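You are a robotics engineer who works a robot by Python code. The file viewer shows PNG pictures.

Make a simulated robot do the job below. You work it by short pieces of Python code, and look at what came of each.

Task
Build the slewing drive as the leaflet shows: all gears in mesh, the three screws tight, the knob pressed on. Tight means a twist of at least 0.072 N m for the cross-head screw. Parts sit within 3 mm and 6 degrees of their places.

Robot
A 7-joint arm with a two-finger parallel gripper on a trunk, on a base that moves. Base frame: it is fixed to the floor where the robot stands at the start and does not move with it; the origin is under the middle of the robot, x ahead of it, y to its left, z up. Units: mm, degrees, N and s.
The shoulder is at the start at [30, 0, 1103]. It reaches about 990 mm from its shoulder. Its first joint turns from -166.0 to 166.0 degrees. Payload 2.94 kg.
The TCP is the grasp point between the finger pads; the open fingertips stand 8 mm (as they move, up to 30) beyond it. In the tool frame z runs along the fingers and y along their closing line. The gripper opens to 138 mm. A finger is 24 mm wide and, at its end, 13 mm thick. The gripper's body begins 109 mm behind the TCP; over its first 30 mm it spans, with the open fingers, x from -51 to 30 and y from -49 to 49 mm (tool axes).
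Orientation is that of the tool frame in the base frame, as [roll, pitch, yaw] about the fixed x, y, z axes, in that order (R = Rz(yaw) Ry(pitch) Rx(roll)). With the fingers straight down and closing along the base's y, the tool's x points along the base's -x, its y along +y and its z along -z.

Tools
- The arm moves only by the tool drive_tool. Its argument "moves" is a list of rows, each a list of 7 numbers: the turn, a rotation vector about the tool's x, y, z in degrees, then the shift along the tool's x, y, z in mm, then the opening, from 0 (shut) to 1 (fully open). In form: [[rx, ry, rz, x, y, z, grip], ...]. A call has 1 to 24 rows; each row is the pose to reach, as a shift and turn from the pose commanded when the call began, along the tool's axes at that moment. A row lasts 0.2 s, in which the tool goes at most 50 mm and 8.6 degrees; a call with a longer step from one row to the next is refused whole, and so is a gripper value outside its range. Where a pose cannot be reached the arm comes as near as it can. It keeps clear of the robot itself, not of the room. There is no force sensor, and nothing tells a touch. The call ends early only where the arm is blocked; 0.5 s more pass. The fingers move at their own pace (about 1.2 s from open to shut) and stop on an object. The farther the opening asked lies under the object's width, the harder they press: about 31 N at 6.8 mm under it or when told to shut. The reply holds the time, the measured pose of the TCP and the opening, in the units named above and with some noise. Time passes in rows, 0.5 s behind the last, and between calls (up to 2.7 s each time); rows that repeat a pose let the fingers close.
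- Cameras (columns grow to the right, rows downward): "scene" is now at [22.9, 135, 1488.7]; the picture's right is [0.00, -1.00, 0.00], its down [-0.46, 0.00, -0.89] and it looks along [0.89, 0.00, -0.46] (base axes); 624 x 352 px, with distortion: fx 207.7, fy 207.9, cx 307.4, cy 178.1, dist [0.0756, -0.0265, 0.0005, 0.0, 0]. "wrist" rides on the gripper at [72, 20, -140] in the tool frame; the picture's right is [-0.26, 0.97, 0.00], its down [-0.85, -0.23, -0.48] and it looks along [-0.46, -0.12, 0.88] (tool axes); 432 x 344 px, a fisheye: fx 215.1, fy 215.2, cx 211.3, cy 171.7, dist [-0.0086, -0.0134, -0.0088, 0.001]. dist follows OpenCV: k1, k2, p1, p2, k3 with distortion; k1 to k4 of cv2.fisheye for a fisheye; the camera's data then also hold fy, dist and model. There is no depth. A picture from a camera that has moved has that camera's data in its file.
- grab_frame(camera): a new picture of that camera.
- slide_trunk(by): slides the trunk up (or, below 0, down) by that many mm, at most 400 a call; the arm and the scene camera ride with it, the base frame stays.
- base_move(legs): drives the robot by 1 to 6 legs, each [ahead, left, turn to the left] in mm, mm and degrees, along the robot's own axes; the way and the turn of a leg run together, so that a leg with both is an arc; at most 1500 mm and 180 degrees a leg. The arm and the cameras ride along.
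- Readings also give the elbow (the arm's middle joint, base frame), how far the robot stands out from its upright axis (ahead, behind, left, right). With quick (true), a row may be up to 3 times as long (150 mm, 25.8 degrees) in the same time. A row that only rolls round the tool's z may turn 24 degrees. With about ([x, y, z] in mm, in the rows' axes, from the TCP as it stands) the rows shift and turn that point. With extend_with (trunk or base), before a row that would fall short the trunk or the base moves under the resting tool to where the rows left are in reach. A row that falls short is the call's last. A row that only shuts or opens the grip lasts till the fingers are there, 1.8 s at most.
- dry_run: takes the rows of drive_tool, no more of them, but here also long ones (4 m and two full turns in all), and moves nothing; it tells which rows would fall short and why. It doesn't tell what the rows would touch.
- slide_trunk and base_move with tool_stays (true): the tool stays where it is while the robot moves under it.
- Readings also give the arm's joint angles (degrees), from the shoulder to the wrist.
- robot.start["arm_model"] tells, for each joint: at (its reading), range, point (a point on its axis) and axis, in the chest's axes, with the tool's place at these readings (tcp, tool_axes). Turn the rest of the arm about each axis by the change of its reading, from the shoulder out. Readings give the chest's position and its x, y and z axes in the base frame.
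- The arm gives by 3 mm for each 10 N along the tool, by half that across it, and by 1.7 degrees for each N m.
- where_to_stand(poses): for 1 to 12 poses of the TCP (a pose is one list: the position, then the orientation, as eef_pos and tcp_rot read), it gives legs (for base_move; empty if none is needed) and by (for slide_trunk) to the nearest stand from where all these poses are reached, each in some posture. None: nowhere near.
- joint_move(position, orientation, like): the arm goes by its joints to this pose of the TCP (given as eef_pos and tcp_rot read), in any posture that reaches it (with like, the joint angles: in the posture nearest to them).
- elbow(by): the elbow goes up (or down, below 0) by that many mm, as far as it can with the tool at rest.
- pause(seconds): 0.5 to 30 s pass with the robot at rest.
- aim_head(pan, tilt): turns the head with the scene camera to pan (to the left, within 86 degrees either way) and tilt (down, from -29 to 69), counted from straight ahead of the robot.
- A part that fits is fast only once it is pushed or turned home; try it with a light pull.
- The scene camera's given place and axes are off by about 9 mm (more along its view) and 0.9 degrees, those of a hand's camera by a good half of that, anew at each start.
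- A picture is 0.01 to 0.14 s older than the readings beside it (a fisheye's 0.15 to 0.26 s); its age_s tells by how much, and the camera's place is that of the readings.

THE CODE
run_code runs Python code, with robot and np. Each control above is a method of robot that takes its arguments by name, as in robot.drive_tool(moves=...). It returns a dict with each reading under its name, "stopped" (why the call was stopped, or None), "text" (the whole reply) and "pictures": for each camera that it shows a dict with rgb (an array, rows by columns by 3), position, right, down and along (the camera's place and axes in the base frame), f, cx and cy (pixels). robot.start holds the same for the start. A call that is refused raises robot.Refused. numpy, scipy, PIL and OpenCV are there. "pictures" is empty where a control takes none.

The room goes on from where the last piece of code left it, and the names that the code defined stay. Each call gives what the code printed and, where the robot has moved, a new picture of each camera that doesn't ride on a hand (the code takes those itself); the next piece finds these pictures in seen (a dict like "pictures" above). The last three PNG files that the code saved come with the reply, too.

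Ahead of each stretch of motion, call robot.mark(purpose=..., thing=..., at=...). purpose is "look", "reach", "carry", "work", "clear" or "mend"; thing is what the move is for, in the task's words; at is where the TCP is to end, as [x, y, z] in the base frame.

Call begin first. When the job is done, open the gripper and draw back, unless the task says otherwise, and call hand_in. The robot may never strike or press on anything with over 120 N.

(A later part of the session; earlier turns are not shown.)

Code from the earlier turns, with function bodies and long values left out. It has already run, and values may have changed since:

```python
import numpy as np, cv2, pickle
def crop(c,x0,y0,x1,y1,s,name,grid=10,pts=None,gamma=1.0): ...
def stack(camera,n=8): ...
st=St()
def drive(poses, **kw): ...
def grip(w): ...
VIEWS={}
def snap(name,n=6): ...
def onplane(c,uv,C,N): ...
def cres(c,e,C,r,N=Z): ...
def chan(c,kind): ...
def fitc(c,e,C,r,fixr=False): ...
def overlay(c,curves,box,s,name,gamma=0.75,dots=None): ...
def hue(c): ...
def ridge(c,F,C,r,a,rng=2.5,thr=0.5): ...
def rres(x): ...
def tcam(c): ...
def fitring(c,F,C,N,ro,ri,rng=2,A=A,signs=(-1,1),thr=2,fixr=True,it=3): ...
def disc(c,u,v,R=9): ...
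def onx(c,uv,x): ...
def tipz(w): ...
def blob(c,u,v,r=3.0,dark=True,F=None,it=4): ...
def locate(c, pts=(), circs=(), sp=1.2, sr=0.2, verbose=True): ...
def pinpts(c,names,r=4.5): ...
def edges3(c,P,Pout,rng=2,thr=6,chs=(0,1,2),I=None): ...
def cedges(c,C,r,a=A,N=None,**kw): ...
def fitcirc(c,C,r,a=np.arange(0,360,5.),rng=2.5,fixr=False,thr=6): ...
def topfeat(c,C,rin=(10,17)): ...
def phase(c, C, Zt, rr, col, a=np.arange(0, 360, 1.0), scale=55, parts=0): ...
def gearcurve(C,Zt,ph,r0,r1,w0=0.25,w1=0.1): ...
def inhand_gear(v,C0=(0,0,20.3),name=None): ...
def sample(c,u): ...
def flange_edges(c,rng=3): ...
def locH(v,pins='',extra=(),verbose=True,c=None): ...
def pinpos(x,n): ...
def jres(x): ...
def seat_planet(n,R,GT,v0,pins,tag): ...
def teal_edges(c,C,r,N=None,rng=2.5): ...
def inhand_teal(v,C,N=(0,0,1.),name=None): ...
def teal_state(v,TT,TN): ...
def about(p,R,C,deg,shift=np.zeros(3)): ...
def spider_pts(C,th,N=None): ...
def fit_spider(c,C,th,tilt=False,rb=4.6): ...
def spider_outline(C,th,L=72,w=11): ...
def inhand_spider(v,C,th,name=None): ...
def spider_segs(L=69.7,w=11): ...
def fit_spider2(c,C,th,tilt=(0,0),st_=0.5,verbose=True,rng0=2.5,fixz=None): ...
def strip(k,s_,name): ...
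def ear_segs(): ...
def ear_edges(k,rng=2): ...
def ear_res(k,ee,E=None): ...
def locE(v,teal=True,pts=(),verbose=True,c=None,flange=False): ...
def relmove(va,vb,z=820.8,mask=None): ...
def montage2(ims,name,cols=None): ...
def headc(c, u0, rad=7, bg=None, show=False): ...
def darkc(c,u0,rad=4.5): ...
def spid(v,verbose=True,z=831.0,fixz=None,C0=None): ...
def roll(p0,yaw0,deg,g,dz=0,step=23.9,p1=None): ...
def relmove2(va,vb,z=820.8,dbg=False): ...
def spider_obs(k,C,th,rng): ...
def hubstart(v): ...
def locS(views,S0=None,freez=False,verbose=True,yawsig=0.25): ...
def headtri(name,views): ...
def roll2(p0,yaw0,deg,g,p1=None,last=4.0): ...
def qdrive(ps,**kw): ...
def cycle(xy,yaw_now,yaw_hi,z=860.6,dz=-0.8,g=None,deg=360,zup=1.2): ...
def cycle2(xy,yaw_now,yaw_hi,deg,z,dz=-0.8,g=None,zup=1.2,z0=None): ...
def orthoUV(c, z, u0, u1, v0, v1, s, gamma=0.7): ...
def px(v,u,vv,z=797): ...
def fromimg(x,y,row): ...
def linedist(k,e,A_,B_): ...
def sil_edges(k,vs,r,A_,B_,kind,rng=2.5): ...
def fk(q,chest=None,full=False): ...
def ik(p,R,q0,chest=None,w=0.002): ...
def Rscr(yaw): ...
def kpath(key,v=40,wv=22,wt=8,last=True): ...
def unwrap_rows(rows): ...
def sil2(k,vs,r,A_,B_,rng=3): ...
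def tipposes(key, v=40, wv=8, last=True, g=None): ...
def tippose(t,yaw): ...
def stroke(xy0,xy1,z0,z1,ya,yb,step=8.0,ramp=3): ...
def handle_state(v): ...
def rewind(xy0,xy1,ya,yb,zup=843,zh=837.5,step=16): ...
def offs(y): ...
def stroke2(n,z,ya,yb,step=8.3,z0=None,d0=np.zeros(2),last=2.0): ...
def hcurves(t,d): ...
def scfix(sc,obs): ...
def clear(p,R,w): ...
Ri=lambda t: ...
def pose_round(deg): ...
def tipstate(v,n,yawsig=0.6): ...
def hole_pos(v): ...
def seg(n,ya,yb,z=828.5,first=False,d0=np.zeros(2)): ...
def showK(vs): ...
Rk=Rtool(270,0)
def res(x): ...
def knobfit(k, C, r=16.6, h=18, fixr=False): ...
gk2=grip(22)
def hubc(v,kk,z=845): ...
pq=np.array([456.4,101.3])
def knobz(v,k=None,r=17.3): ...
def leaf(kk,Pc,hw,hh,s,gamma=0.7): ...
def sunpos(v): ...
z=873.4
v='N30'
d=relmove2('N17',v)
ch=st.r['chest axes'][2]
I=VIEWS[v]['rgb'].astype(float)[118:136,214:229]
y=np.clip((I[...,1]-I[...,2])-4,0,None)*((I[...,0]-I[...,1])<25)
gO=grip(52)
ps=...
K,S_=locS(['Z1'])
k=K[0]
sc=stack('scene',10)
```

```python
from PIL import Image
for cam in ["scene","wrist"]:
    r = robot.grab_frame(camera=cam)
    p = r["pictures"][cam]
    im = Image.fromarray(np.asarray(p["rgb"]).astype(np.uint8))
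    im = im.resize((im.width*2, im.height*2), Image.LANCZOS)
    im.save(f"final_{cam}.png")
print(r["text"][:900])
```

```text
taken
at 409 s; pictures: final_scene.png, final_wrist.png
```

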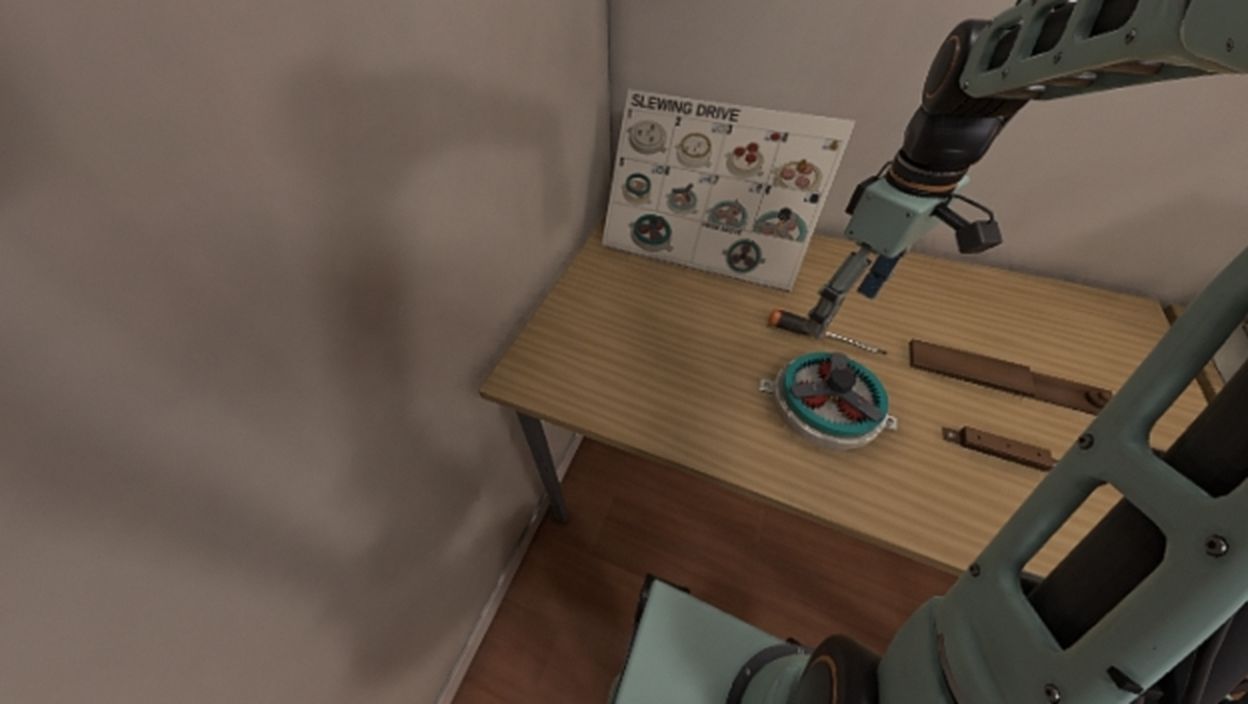

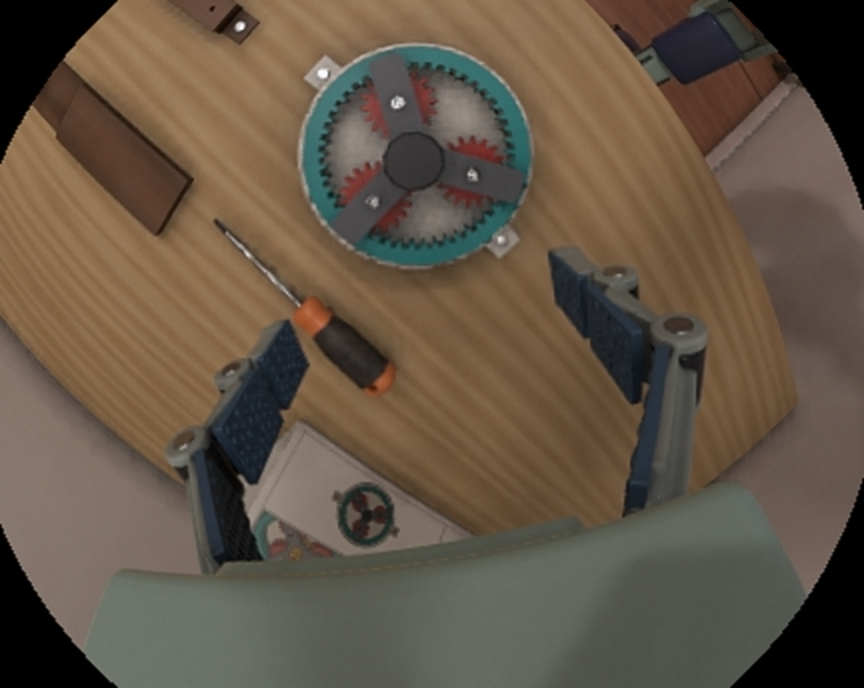

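Request:
hand_in()

```text
Handed in.
```

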